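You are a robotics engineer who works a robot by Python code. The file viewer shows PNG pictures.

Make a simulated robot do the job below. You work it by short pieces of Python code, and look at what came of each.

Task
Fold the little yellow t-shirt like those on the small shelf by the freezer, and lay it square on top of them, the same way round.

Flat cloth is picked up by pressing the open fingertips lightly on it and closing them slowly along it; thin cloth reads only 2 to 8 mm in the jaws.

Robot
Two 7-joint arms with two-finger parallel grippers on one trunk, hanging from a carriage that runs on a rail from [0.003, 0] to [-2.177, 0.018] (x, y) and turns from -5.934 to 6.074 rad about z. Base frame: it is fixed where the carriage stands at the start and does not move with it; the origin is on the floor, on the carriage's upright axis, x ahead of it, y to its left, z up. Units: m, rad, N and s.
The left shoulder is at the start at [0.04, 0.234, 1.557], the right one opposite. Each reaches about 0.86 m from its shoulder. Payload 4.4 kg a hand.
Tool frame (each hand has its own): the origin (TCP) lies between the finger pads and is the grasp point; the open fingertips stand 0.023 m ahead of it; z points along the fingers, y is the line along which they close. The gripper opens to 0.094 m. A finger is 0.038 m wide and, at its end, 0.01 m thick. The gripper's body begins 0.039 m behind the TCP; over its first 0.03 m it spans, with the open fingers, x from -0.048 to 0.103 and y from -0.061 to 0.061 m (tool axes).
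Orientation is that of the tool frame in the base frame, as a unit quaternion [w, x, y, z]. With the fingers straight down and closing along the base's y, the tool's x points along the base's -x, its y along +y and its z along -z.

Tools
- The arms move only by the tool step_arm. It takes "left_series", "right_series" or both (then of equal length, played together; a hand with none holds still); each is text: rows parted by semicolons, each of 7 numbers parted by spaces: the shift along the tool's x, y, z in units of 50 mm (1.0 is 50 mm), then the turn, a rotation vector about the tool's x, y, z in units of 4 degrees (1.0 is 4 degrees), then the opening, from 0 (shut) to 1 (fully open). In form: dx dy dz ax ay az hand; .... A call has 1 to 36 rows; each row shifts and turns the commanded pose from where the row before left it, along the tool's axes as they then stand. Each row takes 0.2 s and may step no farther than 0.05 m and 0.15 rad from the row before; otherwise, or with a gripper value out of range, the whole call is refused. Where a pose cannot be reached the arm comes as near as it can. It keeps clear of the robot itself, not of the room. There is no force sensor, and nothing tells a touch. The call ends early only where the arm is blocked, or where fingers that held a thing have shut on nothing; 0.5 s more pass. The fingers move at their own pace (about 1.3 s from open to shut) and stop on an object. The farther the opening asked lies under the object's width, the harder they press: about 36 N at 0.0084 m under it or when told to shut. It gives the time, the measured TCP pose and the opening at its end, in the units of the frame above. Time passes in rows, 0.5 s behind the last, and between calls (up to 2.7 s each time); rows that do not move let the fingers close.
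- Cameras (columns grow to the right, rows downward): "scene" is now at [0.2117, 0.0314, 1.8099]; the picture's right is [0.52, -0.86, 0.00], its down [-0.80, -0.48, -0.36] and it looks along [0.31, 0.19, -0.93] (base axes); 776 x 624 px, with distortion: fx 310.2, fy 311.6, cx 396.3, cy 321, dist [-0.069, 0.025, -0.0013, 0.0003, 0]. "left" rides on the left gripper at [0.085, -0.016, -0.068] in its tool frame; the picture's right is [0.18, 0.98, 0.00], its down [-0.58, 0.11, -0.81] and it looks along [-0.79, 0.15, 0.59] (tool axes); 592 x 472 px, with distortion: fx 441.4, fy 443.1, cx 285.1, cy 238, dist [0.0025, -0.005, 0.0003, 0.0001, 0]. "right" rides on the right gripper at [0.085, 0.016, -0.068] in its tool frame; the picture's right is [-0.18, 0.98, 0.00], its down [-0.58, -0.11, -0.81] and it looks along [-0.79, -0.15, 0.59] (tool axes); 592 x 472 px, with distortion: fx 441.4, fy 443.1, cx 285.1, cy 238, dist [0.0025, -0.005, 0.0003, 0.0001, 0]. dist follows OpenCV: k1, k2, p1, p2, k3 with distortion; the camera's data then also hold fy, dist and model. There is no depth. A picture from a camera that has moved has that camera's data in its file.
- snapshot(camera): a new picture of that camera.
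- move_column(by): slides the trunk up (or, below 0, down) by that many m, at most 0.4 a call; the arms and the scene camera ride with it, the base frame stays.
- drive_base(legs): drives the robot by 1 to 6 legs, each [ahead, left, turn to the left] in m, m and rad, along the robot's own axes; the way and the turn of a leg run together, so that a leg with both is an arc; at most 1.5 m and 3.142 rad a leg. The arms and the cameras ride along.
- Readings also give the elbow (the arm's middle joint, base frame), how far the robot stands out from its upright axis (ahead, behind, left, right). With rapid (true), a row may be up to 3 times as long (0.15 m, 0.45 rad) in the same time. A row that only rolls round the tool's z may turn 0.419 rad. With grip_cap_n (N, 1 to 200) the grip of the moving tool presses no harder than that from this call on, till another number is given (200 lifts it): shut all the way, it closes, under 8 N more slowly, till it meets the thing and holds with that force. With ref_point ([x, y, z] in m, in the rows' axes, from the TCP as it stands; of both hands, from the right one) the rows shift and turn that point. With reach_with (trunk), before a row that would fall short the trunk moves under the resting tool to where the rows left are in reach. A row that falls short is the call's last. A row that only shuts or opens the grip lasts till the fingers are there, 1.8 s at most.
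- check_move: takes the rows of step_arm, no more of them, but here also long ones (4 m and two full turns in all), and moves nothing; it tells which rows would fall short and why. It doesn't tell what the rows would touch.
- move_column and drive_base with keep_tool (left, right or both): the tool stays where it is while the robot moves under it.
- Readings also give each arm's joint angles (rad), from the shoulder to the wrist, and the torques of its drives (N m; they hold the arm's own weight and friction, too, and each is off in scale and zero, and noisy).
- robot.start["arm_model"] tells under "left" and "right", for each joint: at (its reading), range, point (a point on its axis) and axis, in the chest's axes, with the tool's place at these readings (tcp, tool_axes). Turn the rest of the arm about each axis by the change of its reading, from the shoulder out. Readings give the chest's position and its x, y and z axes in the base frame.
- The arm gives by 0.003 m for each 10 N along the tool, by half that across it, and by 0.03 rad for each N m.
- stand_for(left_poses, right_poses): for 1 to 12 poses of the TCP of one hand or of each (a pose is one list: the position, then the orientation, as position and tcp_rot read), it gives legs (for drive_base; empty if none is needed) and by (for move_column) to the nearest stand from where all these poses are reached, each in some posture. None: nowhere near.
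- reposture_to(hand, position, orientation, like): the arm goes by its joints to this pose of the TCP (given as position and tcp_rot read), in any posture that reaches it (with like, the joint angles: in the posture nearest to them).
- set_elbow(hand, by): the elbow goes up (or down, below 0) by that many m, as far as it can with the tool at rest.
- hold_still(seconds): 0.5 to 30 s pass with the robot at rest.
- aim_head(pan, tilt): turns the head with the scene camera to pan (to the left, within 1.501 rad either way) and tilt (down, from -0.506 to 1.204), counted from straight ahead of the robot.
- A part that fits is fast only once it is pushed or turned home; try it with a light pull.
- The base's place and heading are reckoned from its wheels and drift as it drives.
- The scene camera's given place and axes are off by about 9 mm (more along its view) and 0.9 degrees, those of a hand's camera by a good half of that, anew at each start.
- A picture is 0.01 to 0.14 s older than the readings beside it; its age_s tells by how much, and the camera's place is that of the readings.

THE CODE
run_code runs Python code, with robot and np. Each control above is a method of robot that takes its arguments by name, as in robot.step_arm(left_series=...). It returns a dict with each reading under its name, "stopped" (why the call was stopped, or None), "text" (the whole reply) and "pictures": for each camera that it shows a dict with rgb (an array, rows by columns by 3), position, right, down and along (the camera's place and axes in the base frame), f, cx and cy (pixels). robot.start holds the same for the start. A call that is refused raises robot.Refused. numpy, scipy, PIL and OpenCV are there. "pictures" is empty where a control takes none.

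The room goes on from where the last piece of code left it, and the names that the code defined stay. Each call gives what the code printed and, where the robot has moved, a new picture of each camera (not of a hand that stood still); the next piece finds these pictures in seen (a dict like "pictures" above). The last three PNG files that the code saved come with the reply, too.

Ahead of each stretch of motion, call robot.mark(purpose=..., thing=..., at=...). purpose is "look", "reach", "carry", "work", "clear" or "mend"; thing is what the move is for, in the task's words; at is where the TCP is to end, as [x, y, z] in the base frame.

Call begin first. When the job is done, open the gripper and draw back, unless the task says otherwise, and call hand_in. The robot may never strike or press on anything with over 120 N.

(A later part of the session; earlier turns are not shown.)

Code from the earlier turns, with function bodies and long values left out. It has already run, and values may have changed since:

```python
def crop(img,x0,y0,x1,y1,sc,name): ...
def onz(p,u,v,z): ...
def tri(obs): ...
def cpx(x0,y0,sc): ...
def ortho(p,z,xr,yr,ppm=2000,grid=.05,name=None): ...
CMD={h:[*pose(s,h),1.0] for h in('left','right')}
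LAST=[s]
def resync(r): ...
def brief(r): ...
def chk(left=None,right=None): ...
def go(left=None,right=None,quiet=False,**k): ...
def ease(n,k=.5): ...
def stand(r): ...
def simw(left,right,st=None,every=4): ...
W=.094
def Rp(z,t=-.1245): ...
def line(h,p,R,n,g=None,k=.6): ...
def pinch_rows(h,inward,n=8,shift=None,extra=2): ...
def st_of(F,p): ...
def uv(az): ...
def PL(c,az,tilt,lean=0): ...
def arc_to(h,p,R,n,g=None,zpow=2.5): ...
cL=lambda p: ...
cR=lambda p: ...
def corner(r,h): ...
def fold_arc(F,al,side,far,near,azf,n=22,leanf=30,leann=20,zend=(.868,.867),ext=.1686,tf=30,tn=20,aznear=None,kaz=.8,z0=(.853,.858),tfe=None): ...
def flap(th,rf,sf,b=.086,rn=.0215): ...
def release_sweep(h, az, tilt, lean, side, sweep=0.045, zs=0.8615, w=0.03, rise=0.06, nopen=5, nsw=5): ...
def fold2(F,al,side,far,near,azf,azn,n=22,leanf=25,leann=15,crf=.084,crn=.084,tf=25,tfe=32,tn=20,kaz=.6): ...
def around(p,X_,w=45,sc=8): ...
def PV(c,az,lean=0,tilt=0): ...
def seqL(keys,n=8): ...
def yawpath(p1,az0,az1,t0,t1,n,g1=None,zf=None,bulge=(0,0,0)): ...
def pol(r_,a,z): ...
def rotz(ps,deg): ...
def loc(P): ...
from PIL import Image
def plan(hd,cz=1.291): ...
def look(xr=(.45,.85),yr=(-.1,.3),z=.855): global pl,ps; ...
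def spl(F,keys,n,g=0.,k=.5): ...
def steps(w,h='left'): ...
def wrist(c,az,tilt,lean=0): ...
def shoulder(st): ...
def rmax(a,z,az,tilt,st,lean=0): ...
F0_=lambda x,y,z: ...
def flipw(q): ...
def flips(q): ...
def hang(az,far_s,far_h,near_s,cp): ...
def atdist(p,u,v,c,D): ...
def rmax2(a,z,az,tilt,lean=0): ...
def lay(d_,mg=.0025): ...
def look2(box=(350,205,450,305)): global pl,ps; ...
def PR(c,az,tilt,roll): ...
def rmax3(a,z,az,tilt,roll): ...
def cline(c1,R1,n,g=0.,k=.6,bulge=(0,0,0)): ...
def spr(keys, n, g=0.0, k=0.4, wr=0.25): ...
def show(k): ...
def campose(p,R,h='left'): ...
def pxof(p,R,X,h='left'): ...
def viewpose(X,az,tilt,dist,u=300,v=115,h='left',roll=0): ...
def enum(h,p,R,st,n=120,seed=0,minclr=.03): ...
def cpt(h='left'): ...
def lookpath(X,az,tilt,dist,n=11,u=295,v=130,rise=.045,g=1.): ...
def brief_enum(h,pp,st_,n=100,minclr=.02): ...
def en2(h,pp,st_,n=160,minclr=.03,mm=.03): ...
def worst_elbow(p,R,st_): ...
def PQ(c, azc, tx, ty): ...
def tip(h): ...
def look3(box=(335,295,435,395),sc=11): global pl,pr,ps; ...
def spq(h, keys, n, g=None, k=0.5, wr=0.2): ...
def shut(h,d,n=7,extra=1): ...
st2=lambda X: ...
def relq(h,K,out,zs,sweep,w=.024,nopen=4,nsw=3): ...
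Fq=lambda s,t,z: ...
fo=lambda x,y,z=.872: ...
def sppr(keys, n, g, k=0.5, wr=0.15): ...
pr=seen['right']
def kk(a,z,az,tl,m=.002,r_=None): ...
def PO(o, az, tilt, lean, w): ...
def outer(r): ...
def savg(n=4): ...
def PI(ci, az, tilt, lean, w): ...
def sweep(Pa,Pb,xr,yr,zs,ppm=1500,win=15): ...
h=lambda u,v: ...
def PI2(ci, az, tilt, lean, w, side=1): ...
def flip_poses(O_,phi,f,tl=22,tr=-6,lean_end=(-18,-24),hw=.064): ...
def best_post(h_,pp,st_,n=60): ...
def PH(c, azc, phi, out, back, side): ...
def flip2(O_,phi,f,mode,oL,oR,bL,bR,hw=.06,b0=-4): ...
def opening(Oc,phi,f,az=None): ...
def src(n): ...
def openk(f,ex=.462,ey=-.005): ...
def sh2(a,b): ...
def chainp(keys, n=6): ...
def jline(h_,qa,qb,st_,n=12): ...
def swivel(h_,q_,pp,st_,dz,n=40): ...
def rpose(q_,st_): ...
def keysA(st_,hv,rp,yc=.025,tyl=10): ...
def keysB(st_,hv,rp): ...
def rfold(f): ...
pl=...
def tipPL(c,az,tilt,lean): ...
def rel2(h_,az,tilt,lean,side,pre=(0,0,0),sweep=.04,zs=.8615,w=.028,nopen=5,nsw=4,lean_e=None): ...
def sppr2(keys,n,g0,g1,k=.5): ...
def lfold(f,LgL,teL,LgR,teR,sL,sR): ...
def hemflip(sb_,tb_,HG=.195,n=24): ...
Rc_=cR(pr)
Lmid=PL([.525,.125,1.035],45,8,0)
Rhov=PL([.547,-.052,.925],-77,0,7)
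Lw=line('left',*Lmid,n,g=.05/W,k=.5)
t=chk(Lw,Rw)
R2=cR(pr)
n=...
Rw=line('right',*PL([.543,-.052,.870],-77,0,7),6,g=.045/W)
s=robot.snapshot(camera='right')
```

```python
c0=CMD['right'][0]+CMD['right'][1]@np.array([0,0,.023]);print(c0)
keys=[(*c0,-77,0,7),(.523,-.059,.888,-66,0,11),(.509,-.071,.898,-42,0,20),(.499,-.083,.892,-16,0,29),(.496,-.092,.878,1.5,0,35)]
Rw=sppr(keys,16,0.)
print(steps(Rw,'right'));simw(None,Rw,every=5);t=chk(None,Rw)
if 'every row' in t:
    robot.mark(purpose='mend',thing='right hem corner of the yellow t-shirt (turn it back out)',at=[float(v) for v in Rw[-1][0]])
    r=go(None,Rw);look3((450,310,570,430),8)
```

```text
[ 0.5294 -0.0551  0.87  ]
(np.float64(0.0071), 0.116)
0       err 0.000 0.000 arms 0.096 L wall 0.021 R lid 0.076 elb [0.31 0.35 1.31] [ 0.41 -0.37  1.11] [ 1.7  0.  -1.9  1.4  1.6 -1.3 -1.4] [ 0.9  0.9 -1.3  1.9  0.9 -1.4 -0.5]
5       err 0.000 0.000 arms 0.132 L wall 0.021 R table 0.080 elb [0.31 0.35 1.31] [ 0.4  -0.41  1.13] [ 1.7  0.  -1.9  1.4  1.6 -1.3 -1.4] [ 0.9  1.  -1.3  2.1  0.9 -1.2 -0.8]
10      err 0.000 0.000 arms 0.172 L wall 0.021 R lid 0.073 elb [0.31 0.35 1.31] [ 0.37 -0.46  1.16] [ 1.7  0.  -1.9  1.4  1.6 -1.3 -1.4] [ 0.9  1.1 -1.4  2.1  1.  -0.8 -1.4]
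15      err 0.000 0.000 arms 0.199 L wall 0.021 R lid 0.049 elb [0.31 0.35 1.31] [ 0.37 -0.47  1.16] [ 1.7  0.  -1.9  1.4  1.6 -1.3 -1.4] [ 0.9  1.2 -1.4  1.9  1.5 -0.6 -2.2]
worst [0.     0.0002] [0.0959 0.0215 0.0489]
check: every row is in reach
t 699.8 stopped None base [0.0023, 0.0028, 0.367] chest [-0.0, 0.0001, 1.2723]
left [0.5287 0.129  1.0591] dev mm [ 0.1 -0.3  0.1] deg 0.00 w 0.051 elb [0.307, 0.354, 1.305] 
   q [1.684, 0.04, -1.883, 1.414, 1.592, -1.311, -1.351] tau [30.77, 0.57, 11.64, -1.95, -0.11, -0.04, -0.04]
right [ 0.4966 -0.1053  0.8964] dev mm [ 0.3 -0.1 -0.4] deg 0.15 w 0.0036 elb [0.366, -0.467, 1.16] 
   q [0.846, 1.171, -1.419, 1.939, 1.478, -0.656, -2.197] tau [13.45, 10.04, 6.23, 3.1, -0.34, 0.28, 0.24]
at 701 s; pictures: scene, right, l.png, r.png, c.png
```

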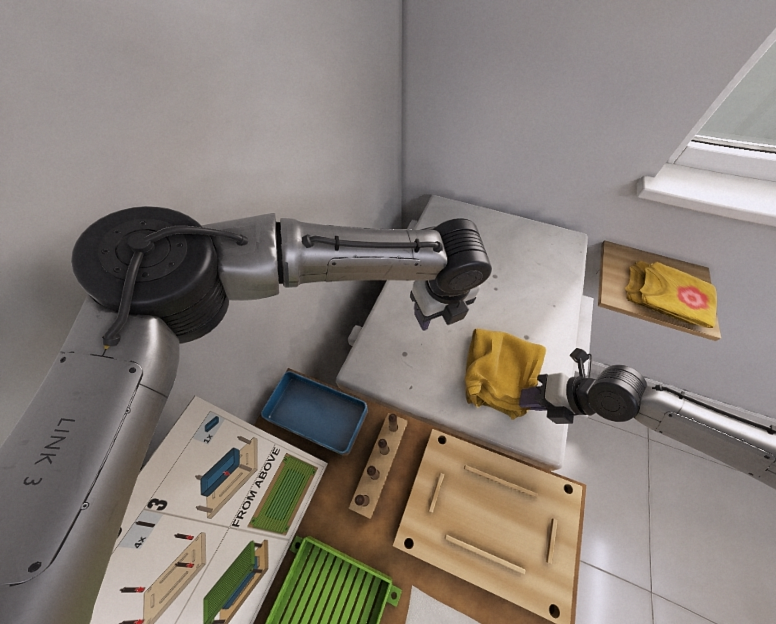

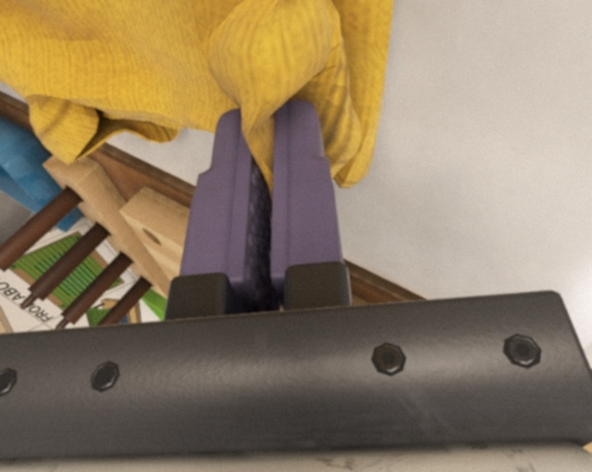

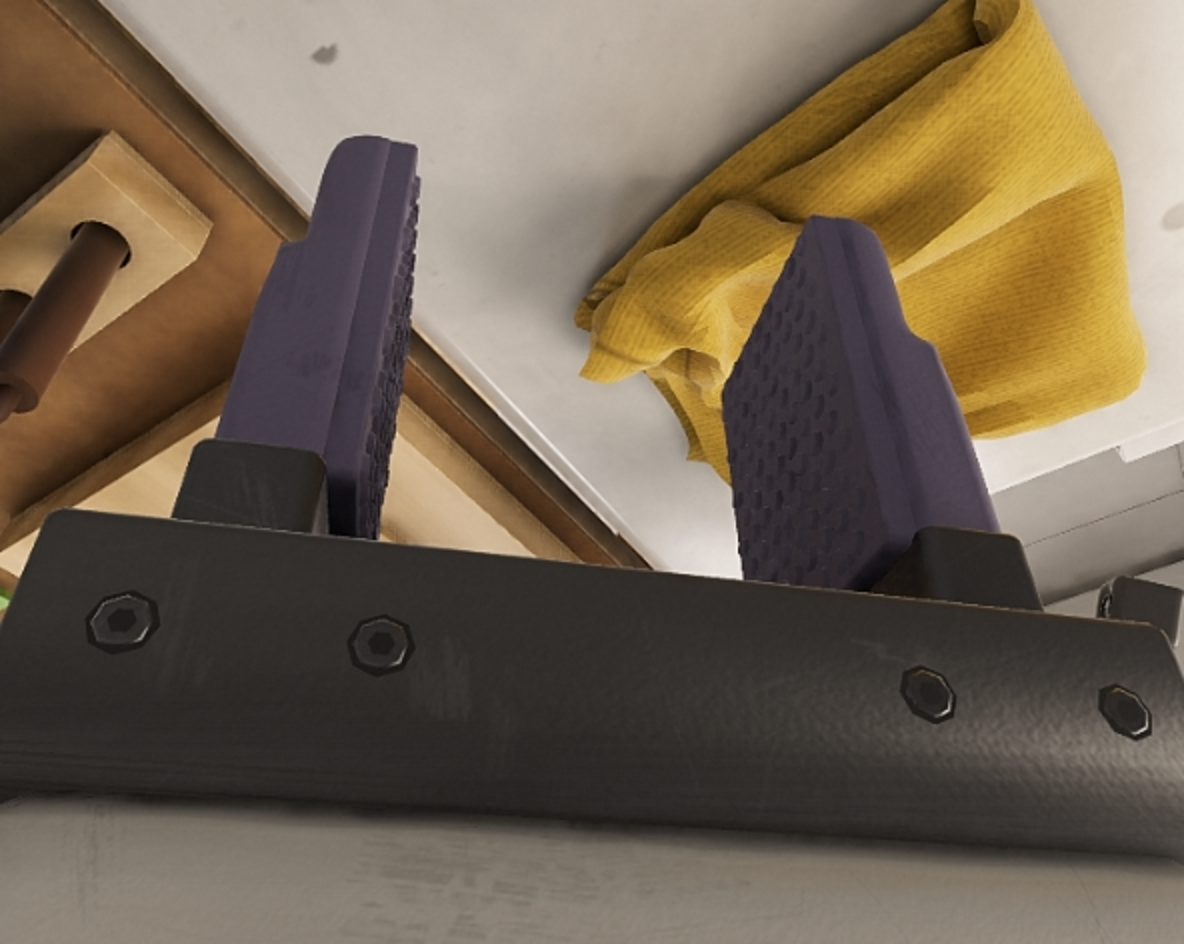

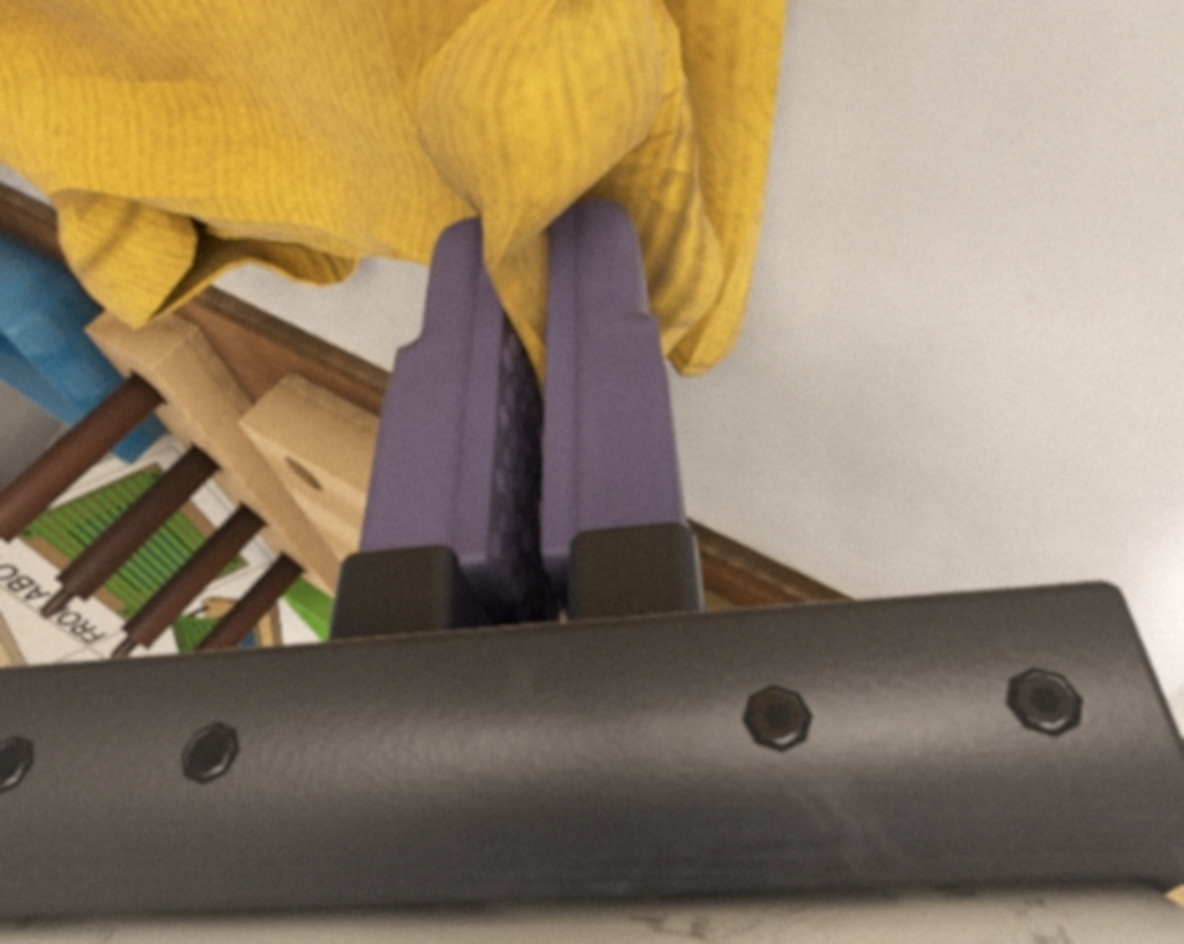

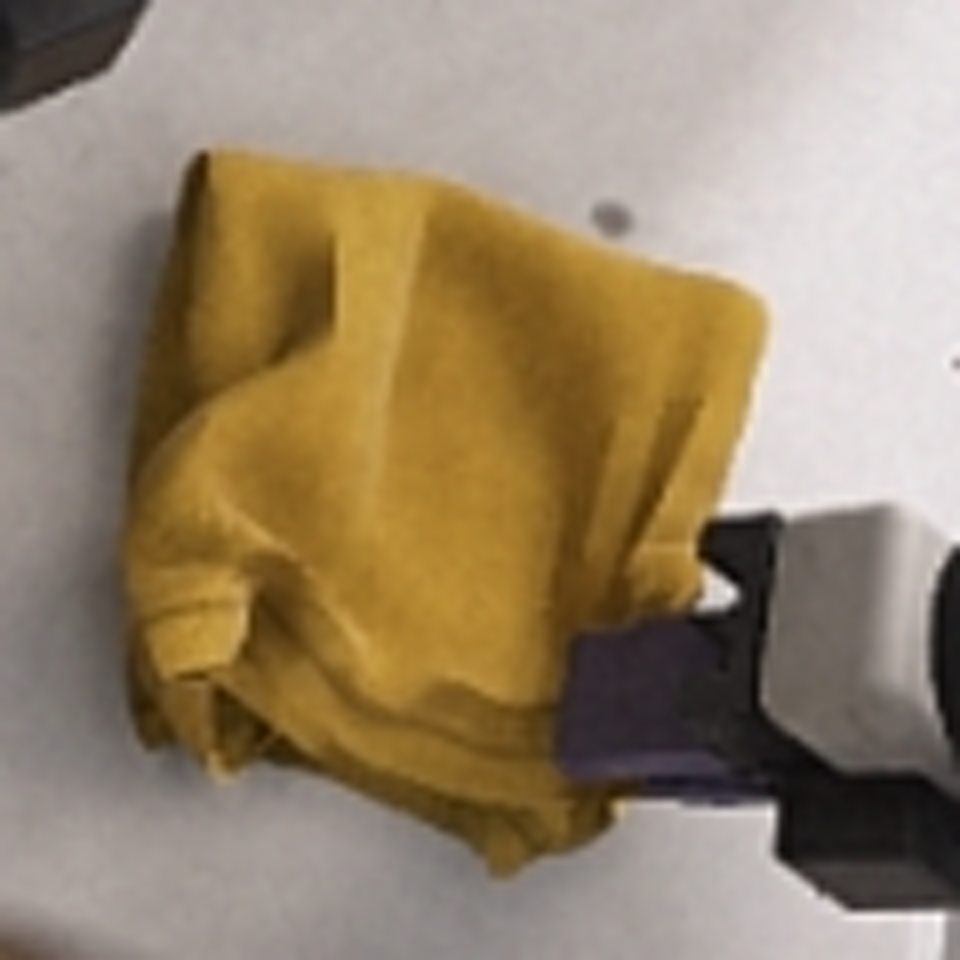

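```python
Lh=PL([.482,.045,.945],8,5,-8)
Lw=line('left',*Lh,11,g=.06/W,k=.5)
print(steps(Lw,'left'));simw(Lw,None,every=3);t=chk(Lw)
if 'every row' in t:
    robot.mark(purpose='mend',thing='left hem corner of the yellow t-shirt (bunched)',at=[float(v) for v in Lh[0]])
    r=go(Lw);look3((450,310,570,430),8)
```

```text
(np.float64(0.015), 0.078)
0       err 0.000 0.000 arms 0.194 L wall 0.021 R lid 0.048 elb [0.31 0.35 1.3 ] [ 0.37 -0.47  1.16] [ 1.7  0.  -1.9  1.4  1.6 -1.3 -1.4] [ 0.8  1.2 -1.4  1.9  1.5 -0.7 -2.2]
3       err 0.000 0.000 arms 0.161 L wall 0.024 R lid 0.048 elb [0.31 0.35 1.29] [ 0.37 -0.47  1.16] [ 1.6  0.  -1.9  1.5  1.5 -1.2 -1.5] [ 0.8  1.2 -1.4  1.9  1.5 -0.7 -2.2]
6       err 0.000 0.000 arms 0.120 L wall 0.030 R lid 0.048 elb [0.31 0.34 1.26] [ 0.37 -0.47  1.16] [ 1.6  0.  -1.9  1.5  1.5 -1.1 -1.7] [ 0.8  1.2 -1.4  1.9  1.5 -0.7 -2.2]
9       err 0.000 0.000 arms 0.092 L wall 0.038 R lid 0.048 elb [0.31 0.34 1.24] [ 0.37 -0.47  1.16] [ 1.5 -0.  -1.9  1.5  1.5 -1.1 -1.8] [ 0.8  1.2 -1.4  1.9  1.5 -0.7 -2.2]
10      err 0.000 0.000 arms 0.086 L wall 0.040 R lid 0.048 elb [0.31 0.34 1.24] [ 0.37 -0.47  1.16] [ 1.5 -0.  -1.9  1.5  1.5 -1.1 -1.8] [ 0.8  1.2 -1.4  1.9  1.5 -0.7 -2.2]
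worst [0.0002 0.    ] [0.0864 0.0213 0.048 ]
check: every row is in reach
t 704.5 stopped None base [0.0023, 0.0028, 0.367] chest [-0.0002, 0.0001, 1.273]
left [0.4845 0.0487 0.9677] dev mm [-0.5 -0.  -0.5] deg 0.16 w 0.0596 elb [0.313, 0.336, 1.236] 
   q [1.499, -0.01, -1.902, 1.482, 1.478, -1.077, -1.831] tau [28.98, -0.52, 12.02, -0.16, -0.02, 0.25, 0.01]
right [ 0.4964 -0.1052  0.8963] dev mm [ 0.1 -0.  -0.5] deg 0.15 w 0.0036 elb [0.368, -0.466, 1.163] 
   q [0.869, 1.171, -1.449, 1.937, 1.484, -0.646, -2.196] tau [14.51, 10.47, 6.22, 3.08, -0.42, 0.39, 0.2]
at 706 s; pictures: scene, left, l.png, r.png, c.png
```

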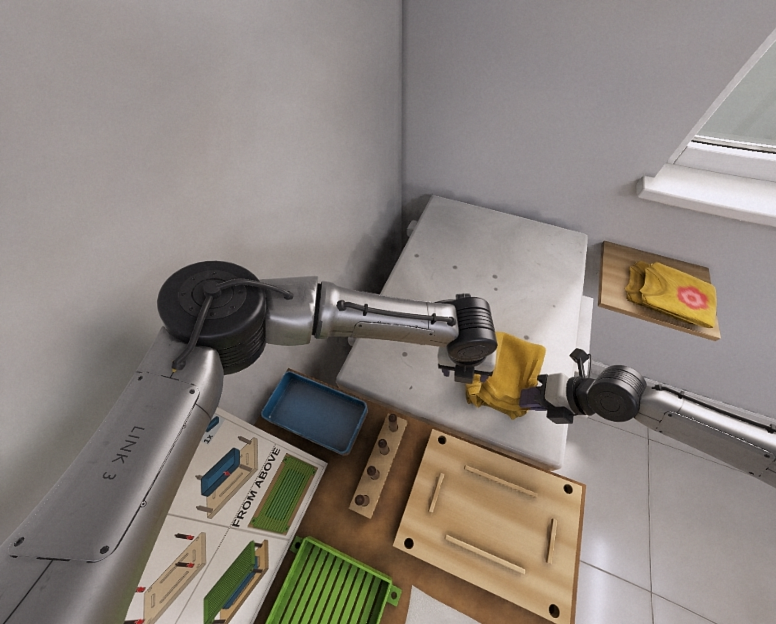

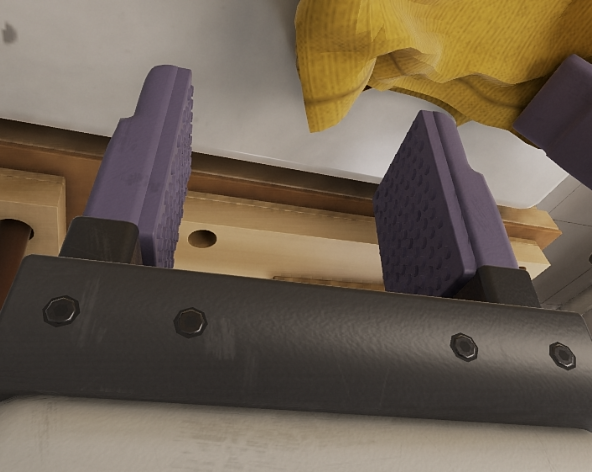

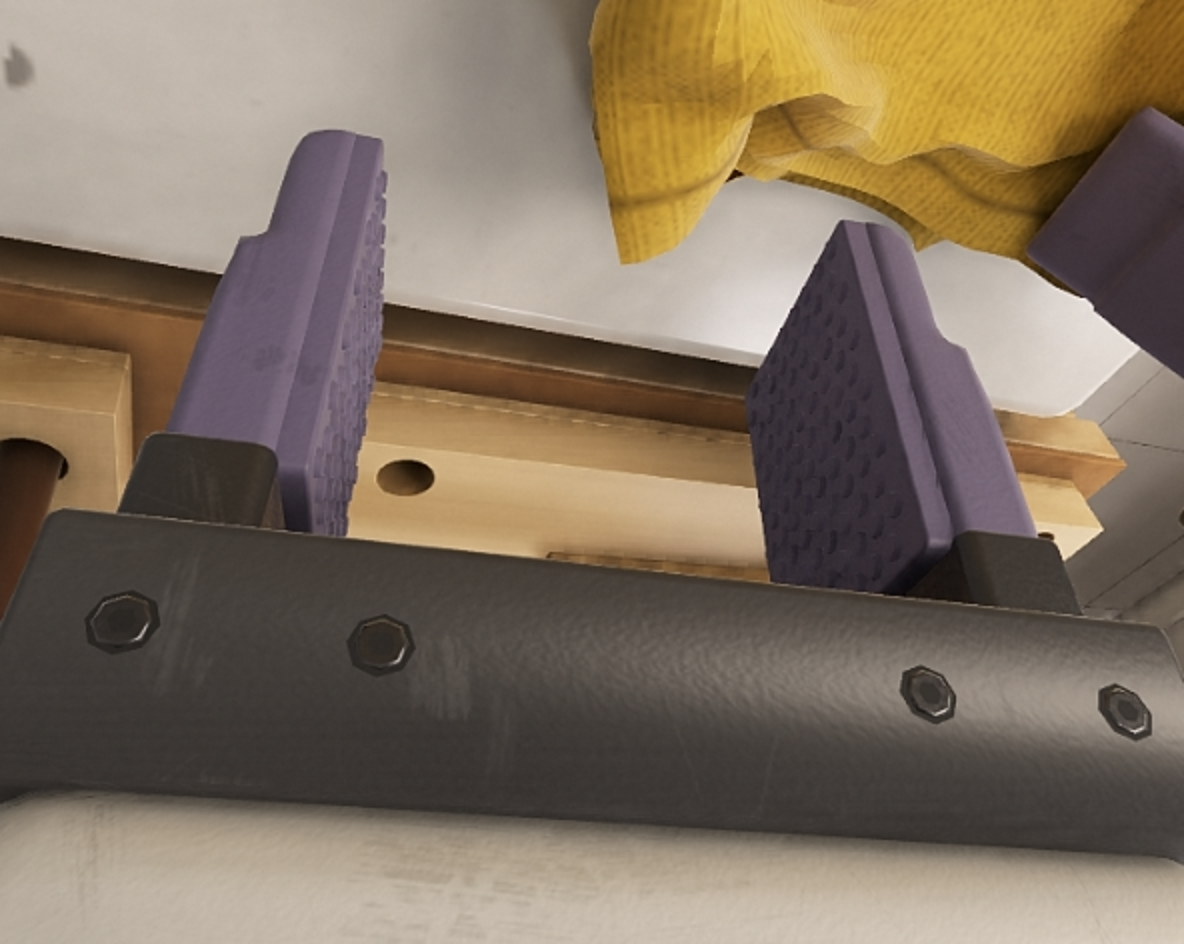

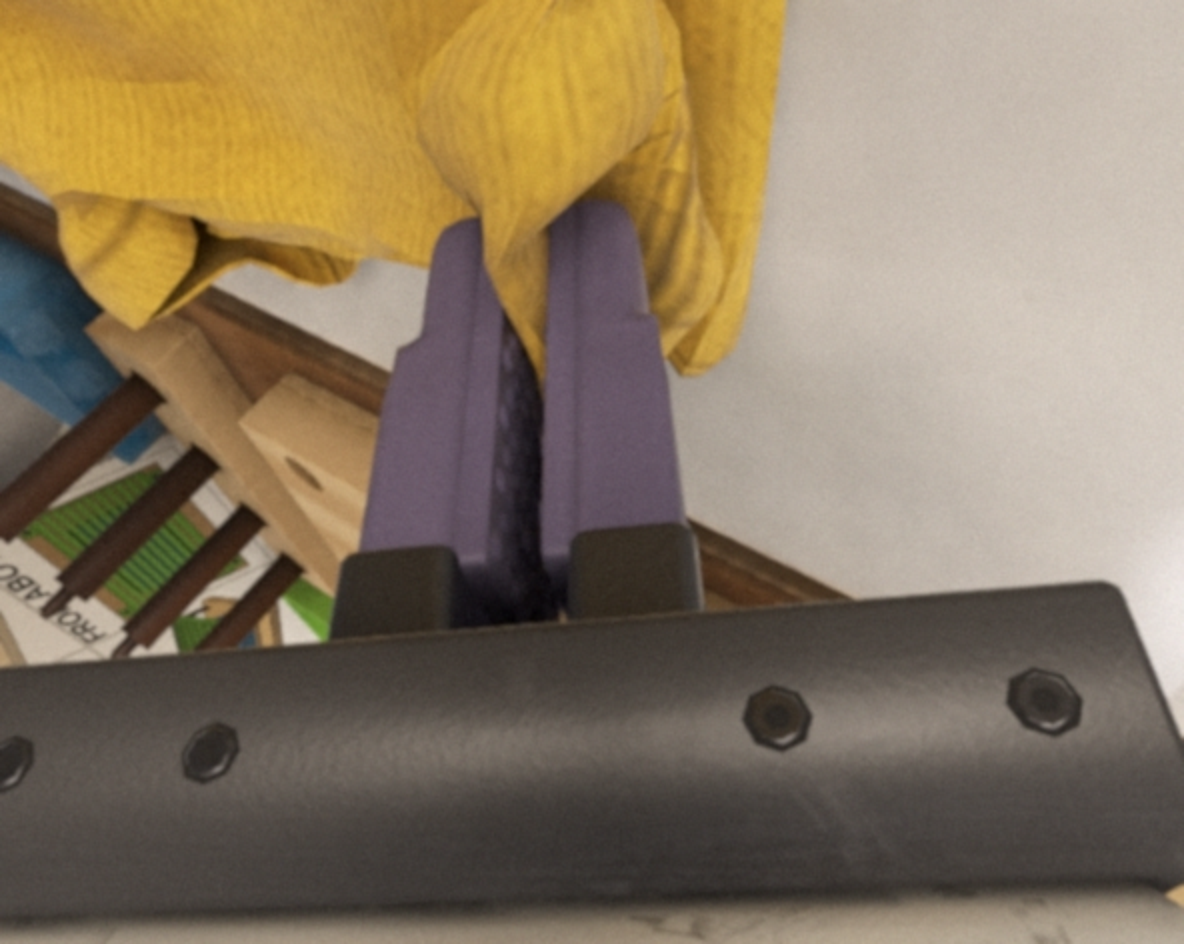

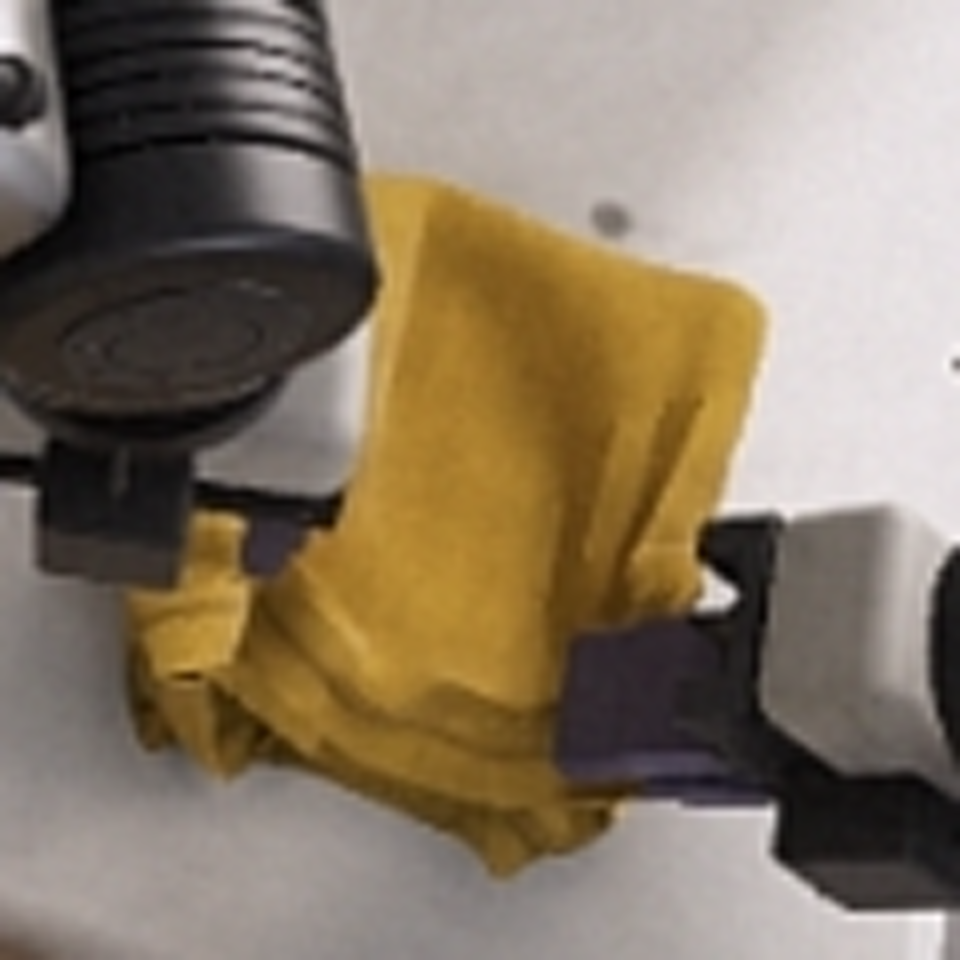

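```python
Lc_=cL(pl);Rc_=cR(pr);S5=savg(6);cc=cpx(450,310,8)
for n,a,b,c in(('tip',(622,263),(137,328),(148,628)),('tip2',(672,250),(168,295),(240,650)),('inner',(742,160),(197,225),(250,590))):
    X_,e=tri([(Lc_,*h(*a)),(Rc_,*h(*b))]);X2_,e2=tri([(Lc_,*h(*a)),(S5,*cc(*c))]);print(n,X_.round(4),np.round(e,4),X2_.round(4),np.round(e2,4))
crop(S5['rgb'],458,368,530,424,14,'c.png')
ortho(Lc_,0.89,(0.43,0.56),(-0.08,0.07),6000,0.01,'o.png')
for a in((768,310),(620,245),(430,178)): print(onz(S5,*cc(*a),.878).round(4))
```

```text
tip [0.4608 0.0196 0.8961] [0.0008 0.0008] [0.469  0.0264 0.9076] [0.001 0.001]
tip2 [0.4662 0.0094 0.8908] [0.0022 0.0022] [0.4713 0.0078 0.9012] [0.0054 0.0054]
inner [ 0.4832 -0.0022  0.8808] [0.0008 0.0008] [0.491  0.0052 0.8981] [0.0016 0.0016]
[ 0.636  -0.1216  0.878 ]
[ 0.642  -0.0772  0.878 ]
[ 0.6444 -0.0197  0.878 ]
at 706 s; pictures: c.png, o.png
```

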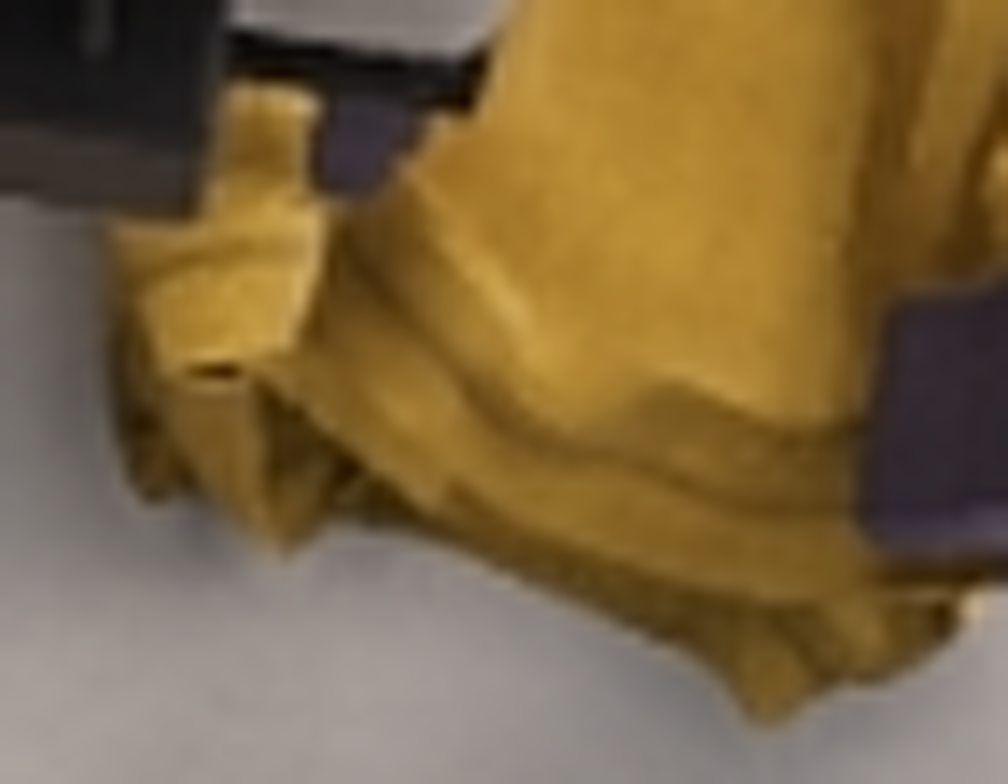

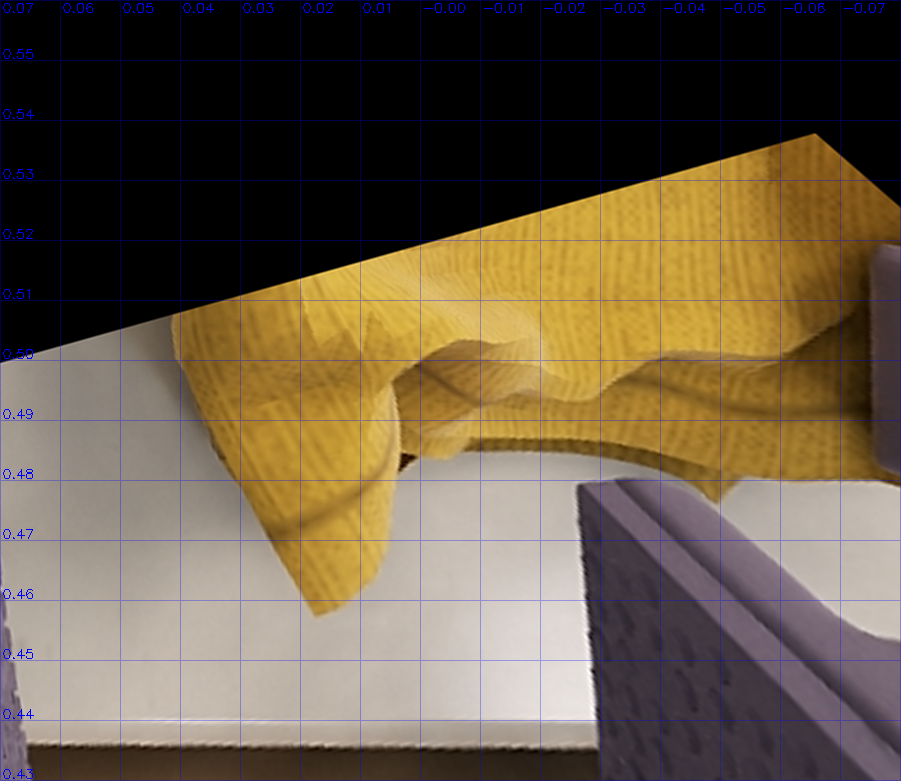

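```python
keys=[(.496,-.092,.878,1.5,0,35),(.496,-.086,.895,1.5,0,42),(.497,-.074,.908,1.5,0,48)]
Rw=sppr(keys,6,0.)
print(steps(Rw,'right'));simw(None,Rw,every=5);t=chk(None,Rw)
if 'every row' in t:
    robot.mark(purpose='mend',thing='right hem corner of the yellow t-shirt (tuck its flap under)',at=[float(v) for v in Rw[-1][0]])
    r=go(None,Rw);look3((460,330,570,430),9)
```

```text
(np.float64(0.0062), 0.048)
0       err 0.000 0.000 arms 0.085 L wall 0.039 R lid 0.051 elb [0.31 0.34 1.24] [ 0.37 -0.47  1.16] [ 1.5 -0.  -1.9  1.5  1.5 -1.1 -1.8] [ 0.9  1.2 -1.4  1.9  1.5 -0.6 -2.2]
5       err 0.000 0.000 arms 0.077 L wall 0.039 R lid 0.061 elb [0.31 0.34 1.24] [ 0.36 -0.47  1.16] [ 1.5 -0.  -1.9  1.5  1.5 -1.1 -1.8] [ 0.8  1.2 -1.4  1.9  1.8 -0.5 -2.5]
worst [0. 0.] [0.0774 0.0393 0.0509]
check: every row is in reach
t 707.8 stopped None base [0.0023, 0.0028, 0.367] chest [0.0, 0.0, 1.273]
left [0.4849 0.0488 0.9681] dev mm [-0.1  0.1 -0.1] deg 0.16 w 0.0596 elb [0.313, 0.336, 1.236] 
   q [1.499, -0.01, -1.902, 1.482, 1.478, -1.077, -1.829] tau [29.03, -0.58, 11.89, 0.11, -0.01, 0.21, -0.07]
right [ 0.4973 -0.0917  0.9232] dev mm [-0.1 -0.6 -0.2] deg 0.25 w 0.0036 elb [0.358, -0.475, 1.163] 
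   q [0.799, 1.197, -1.361, 1.937, 1.799, -0.517, -2.491] tau [13.16, 10.64, 6.54, 2.58, -0.14, 0.46, 0.13]
at 708 s; pictures: scene, right, l.png, r.png, c.png
```

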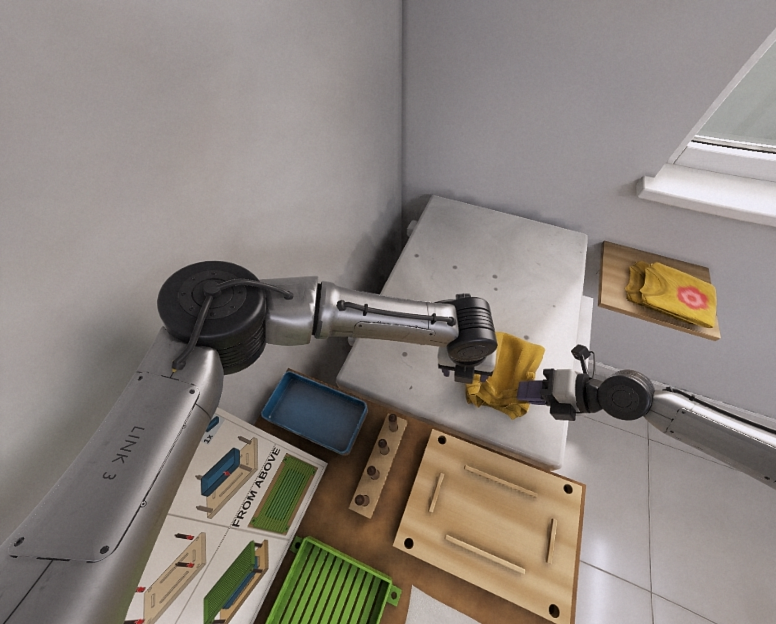

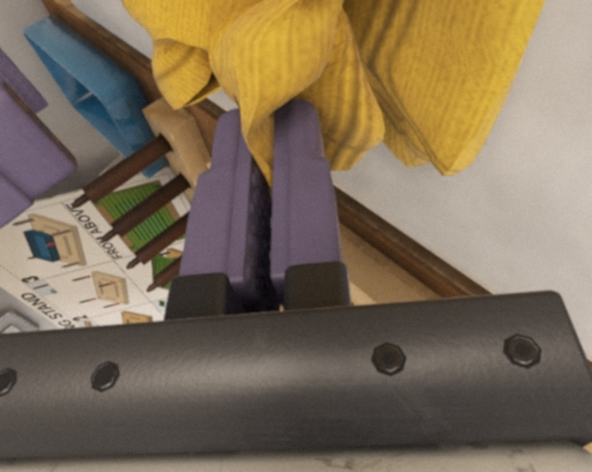

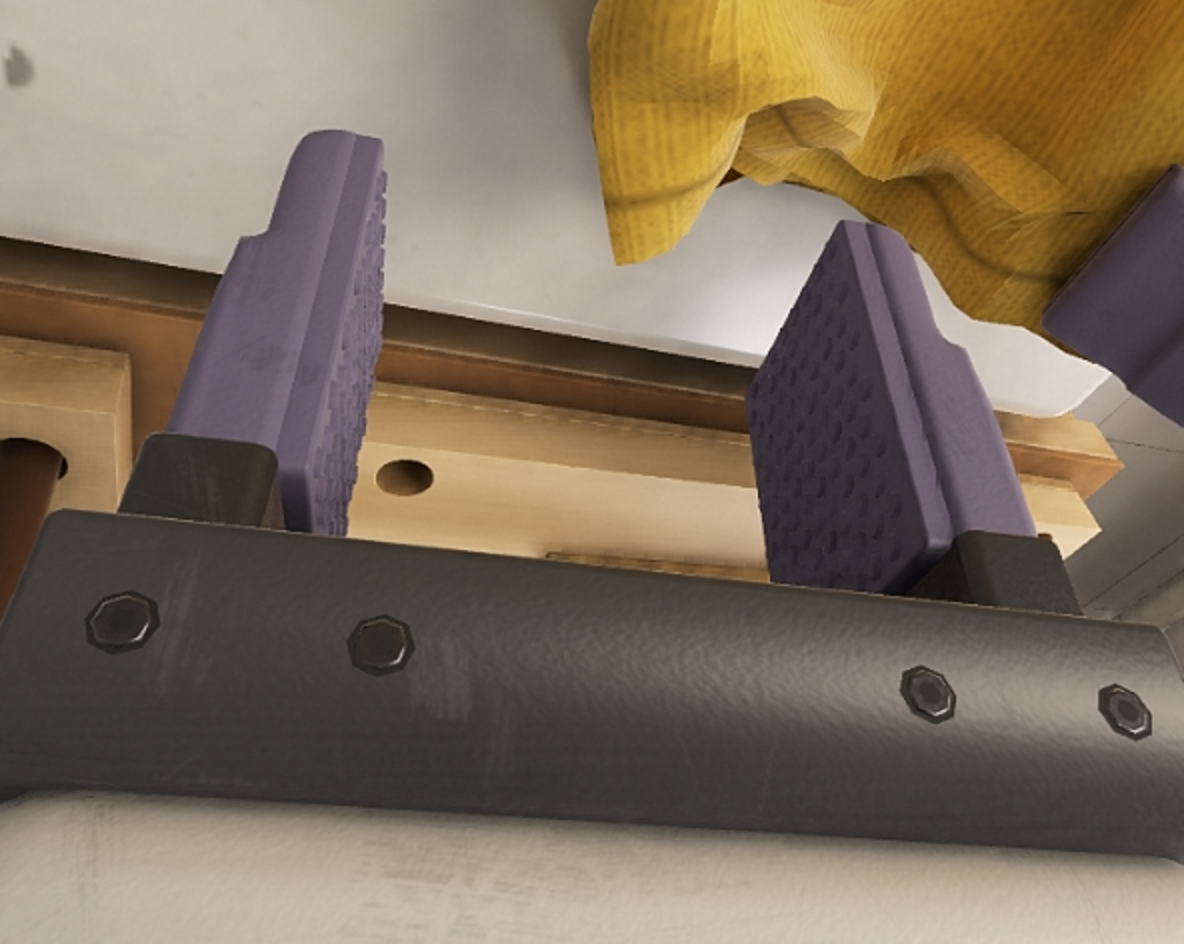

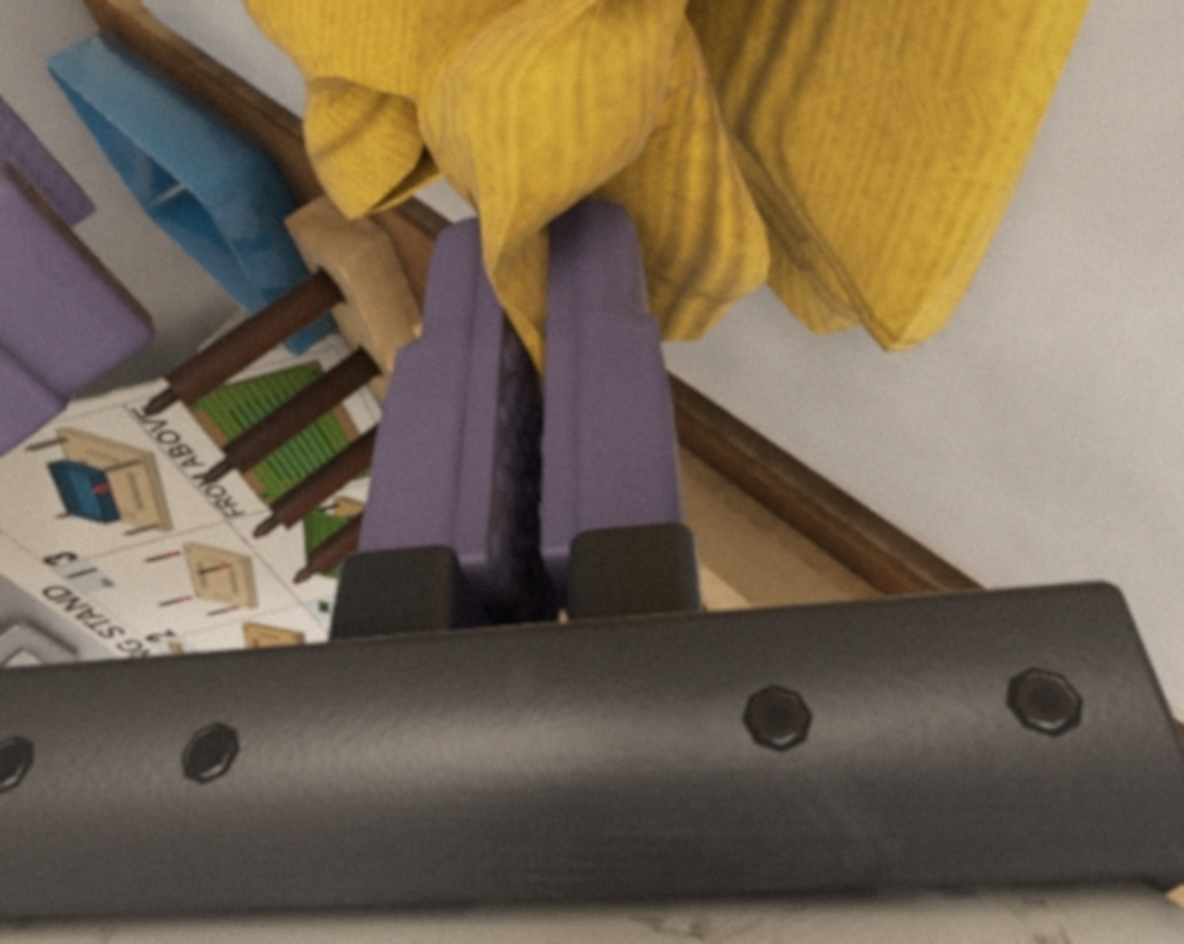

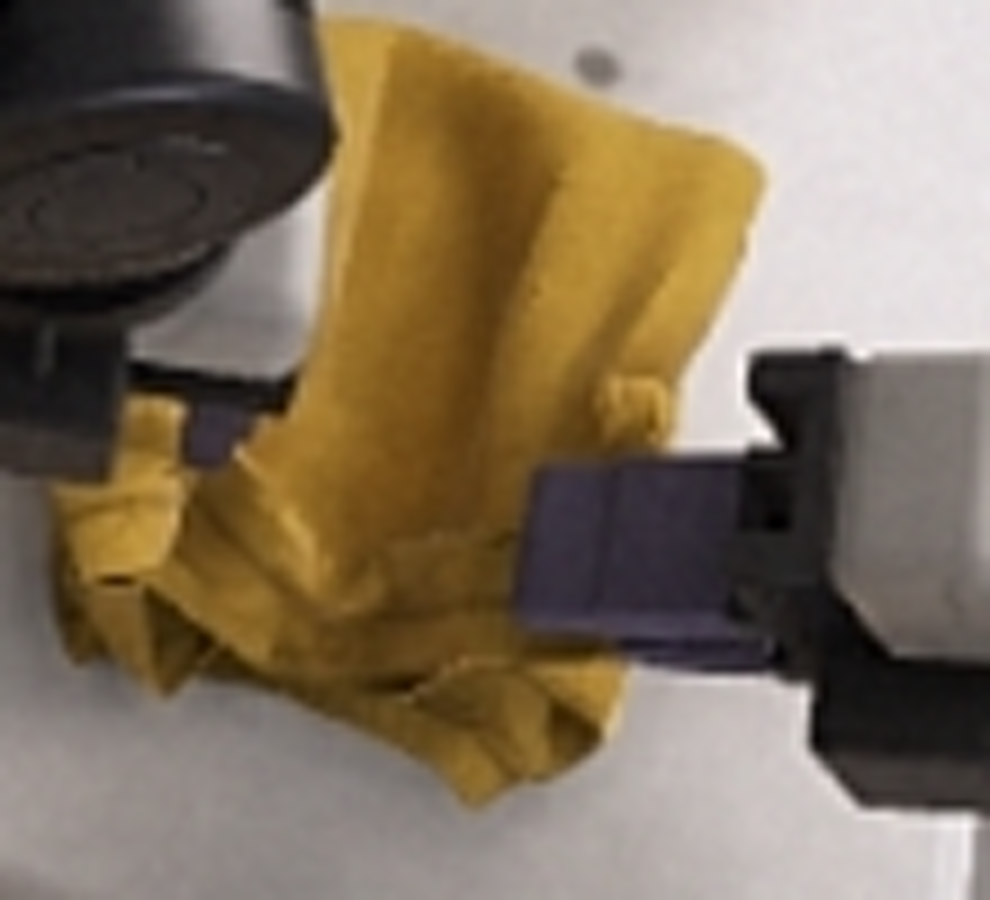

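```python
keys=[(.497,-.074,.908,1.5,0,48),(.497,-.074,.893,1.5,0,48),(.496,-.083,.882,1.5,0,48),(.495,-.095,.878,1.5,0,48)]
Rw=sppr(keys,8,0.)
c=np.array(keys[-1][:3]);R_=Rw[-1][1];up=-R_[:,1];print(up)
w_=.024
for i in range(1,5):
    Rw.append((*PL(c+up*(w_/2-.002)*np.clip((i-1)/3,0,1),1.5,0,48),min(1,i/3)*w_/W))
c=c+up*(w_/2-.002)
for f in ease(7,.4): Rw.append((*PL(c+np.array([0,-.05*f,.004*f]),1.5,0,48),w_/W))
c=c+[0,-.05,.004]
keys=[(*c,1.5,0,48),(c[0],c[1]-.008,c[2]+.025,-10,0,38),(.495,-.135,.945,-45,0,15),(.49,-.125,.955,-75,-4,3)]
Rw2=sppr2(keys,14,w_/W,.06/W)
Rw+=Rw2
print(len(Rw),steps(Rw,'right'));simw(None,Rw,every=5);t=chk(None,Rw)
if 'every row' in t:
    robot.mark(purpose='mend',thing='right hem corner of the yellow t-shirt (lay it down)',at=[float(v) for v in Rw[7][0]])
    r=go(None,Rw[:8]);s=robot.snapshot(camera='right'); Image.fromarray(s['pictures']['right']['rgb']).resize((1184,944)).save('r0.png')
```

```text
[-0.0175  0.6689  0.7431]
33 (np.float64(0.0098), 0.143)
0       err 0.000 0.000 arms 0.079 L wall 0.039 R lid 0.057 elb [0.31 0.34 1.24] [ 0.36 -0.47  1.16] [ 1.5 -0.  -1.9  1.5  1.5 -1.1 -1.8] [ 0.8  1.2 -1.4  1.9  1.8 -0.5 -2.5]
5       err 0.000 0.000 arms 0.099 L wall 0.039 R lid 0.033 elb [0.31 0.34 1.24] [ 0.35 -0.48  1.15] [ 1.5 -0.  -1.9  1.5  1.5 -1.1 -1.8] [ 0.7  1.2 -1.4  1.9  1.9 -0.5 -2.6]
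10      err 0.000 0.000 arms 0.102 L wall 0.039 R lid 0.035 elb [0.31 0.34 1.24] [ 0.35 -0.48  1.16] [ 1.5 -0.  -1.9  1.5  1.5 -1.1 -1.8] [ 0.7  1.2 -1.3  1.9  1.9 -0.5 -2.6]
15      err 0.000 0.000 arms 0.125 L wall 0.039 R lid 0.040 elb [0.31 0.34 1.24] [ 0.34 -0.49  1.17] [ 1.5 -0.  -1.9  1.5  1.5 -1.1 -1.8] [ 0.7  1.3 -1.3  1.9  2.  -0.5 -2.7]
20      err 0.000 0.000 arms 0.137 L wall 0.039 R lid 0.067 elb [0.31 0.34 1.24] [ 0.33 -0.51  1.2 ] [ 1.5 -0.  -1.9  1.5  1.5 -1.1 -1.8] [ 0.8  1.3 -1.4  2.   1.7 -0.5 -2.4]
25      err 0.000 0.000 arms 0.095 L wall 0.039 R table 0.100 elb [0.31 0.34 1.24] [ 0.35 -0.49  1.19] [ 1.5 -0.  -1.9  1.5  1.5 -1.1 -1.8] [ 0.9  1.3 -1.3  2.2  1.  -1.  -1.2]
30      err 0.000 0.000 arms 0.080 L wall 0.039 R table 0.115 elb [0.31 0.34 1.24] [ 0.39 -0.45  1.18] [ 1.5 -0.  -1.9  1.5  1.5 -1.1 -1.8] [ 1.   1.1 -1.3  2.2  1.2 -1.4 -0.6]
32      err 0.000 0.000 arms 0.081 L wall 0.039 R table 0.116 elb [0.31 0.34 1.24] [ 0.39 -0.45  1.17] [ 1.5 -0.  -1.9  1.5  1.5 -1.1 -1.8] [ 1.   1.1 -1.3  2.1  1.2 -1.4 -0.5]
worst [0.     0.0002] [0.0786 0.0393 0.0306]
check: every row is in reach
t 710.0 stopped None base [0.0023, 0.0028, 0.367] chest [0.0, 0.0, 1.273]
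left [0.4849 0.0488 0.9681] dev mm [-0.1  0.1 -0.1] deg 0.16 w 0.0596 elb [0.313, 0.336, 1.236] 
   q [1.499, -0.01, -1.902, 1.482, 1.478, -1.077, -1.829] tau [28.86, -0.52, 11.87, -0.17, 0.0, 0.17, -0.02]
right [ 0.4958 -0.112   0.8929] dev mm [ 0.4  0.1 -0.5] deg 0.13 w 0.0036 elb [0.348, -0.479, 1.153] 
   q [0.71, 1.199, -1.333, 1.876, 1.895, -0.496, -2.655] tau [12.81, 12.09, 5.83, 3.23, -0.1, 0.18, 0.18]
at 710 s; pictures: scene, right, r0.png
```

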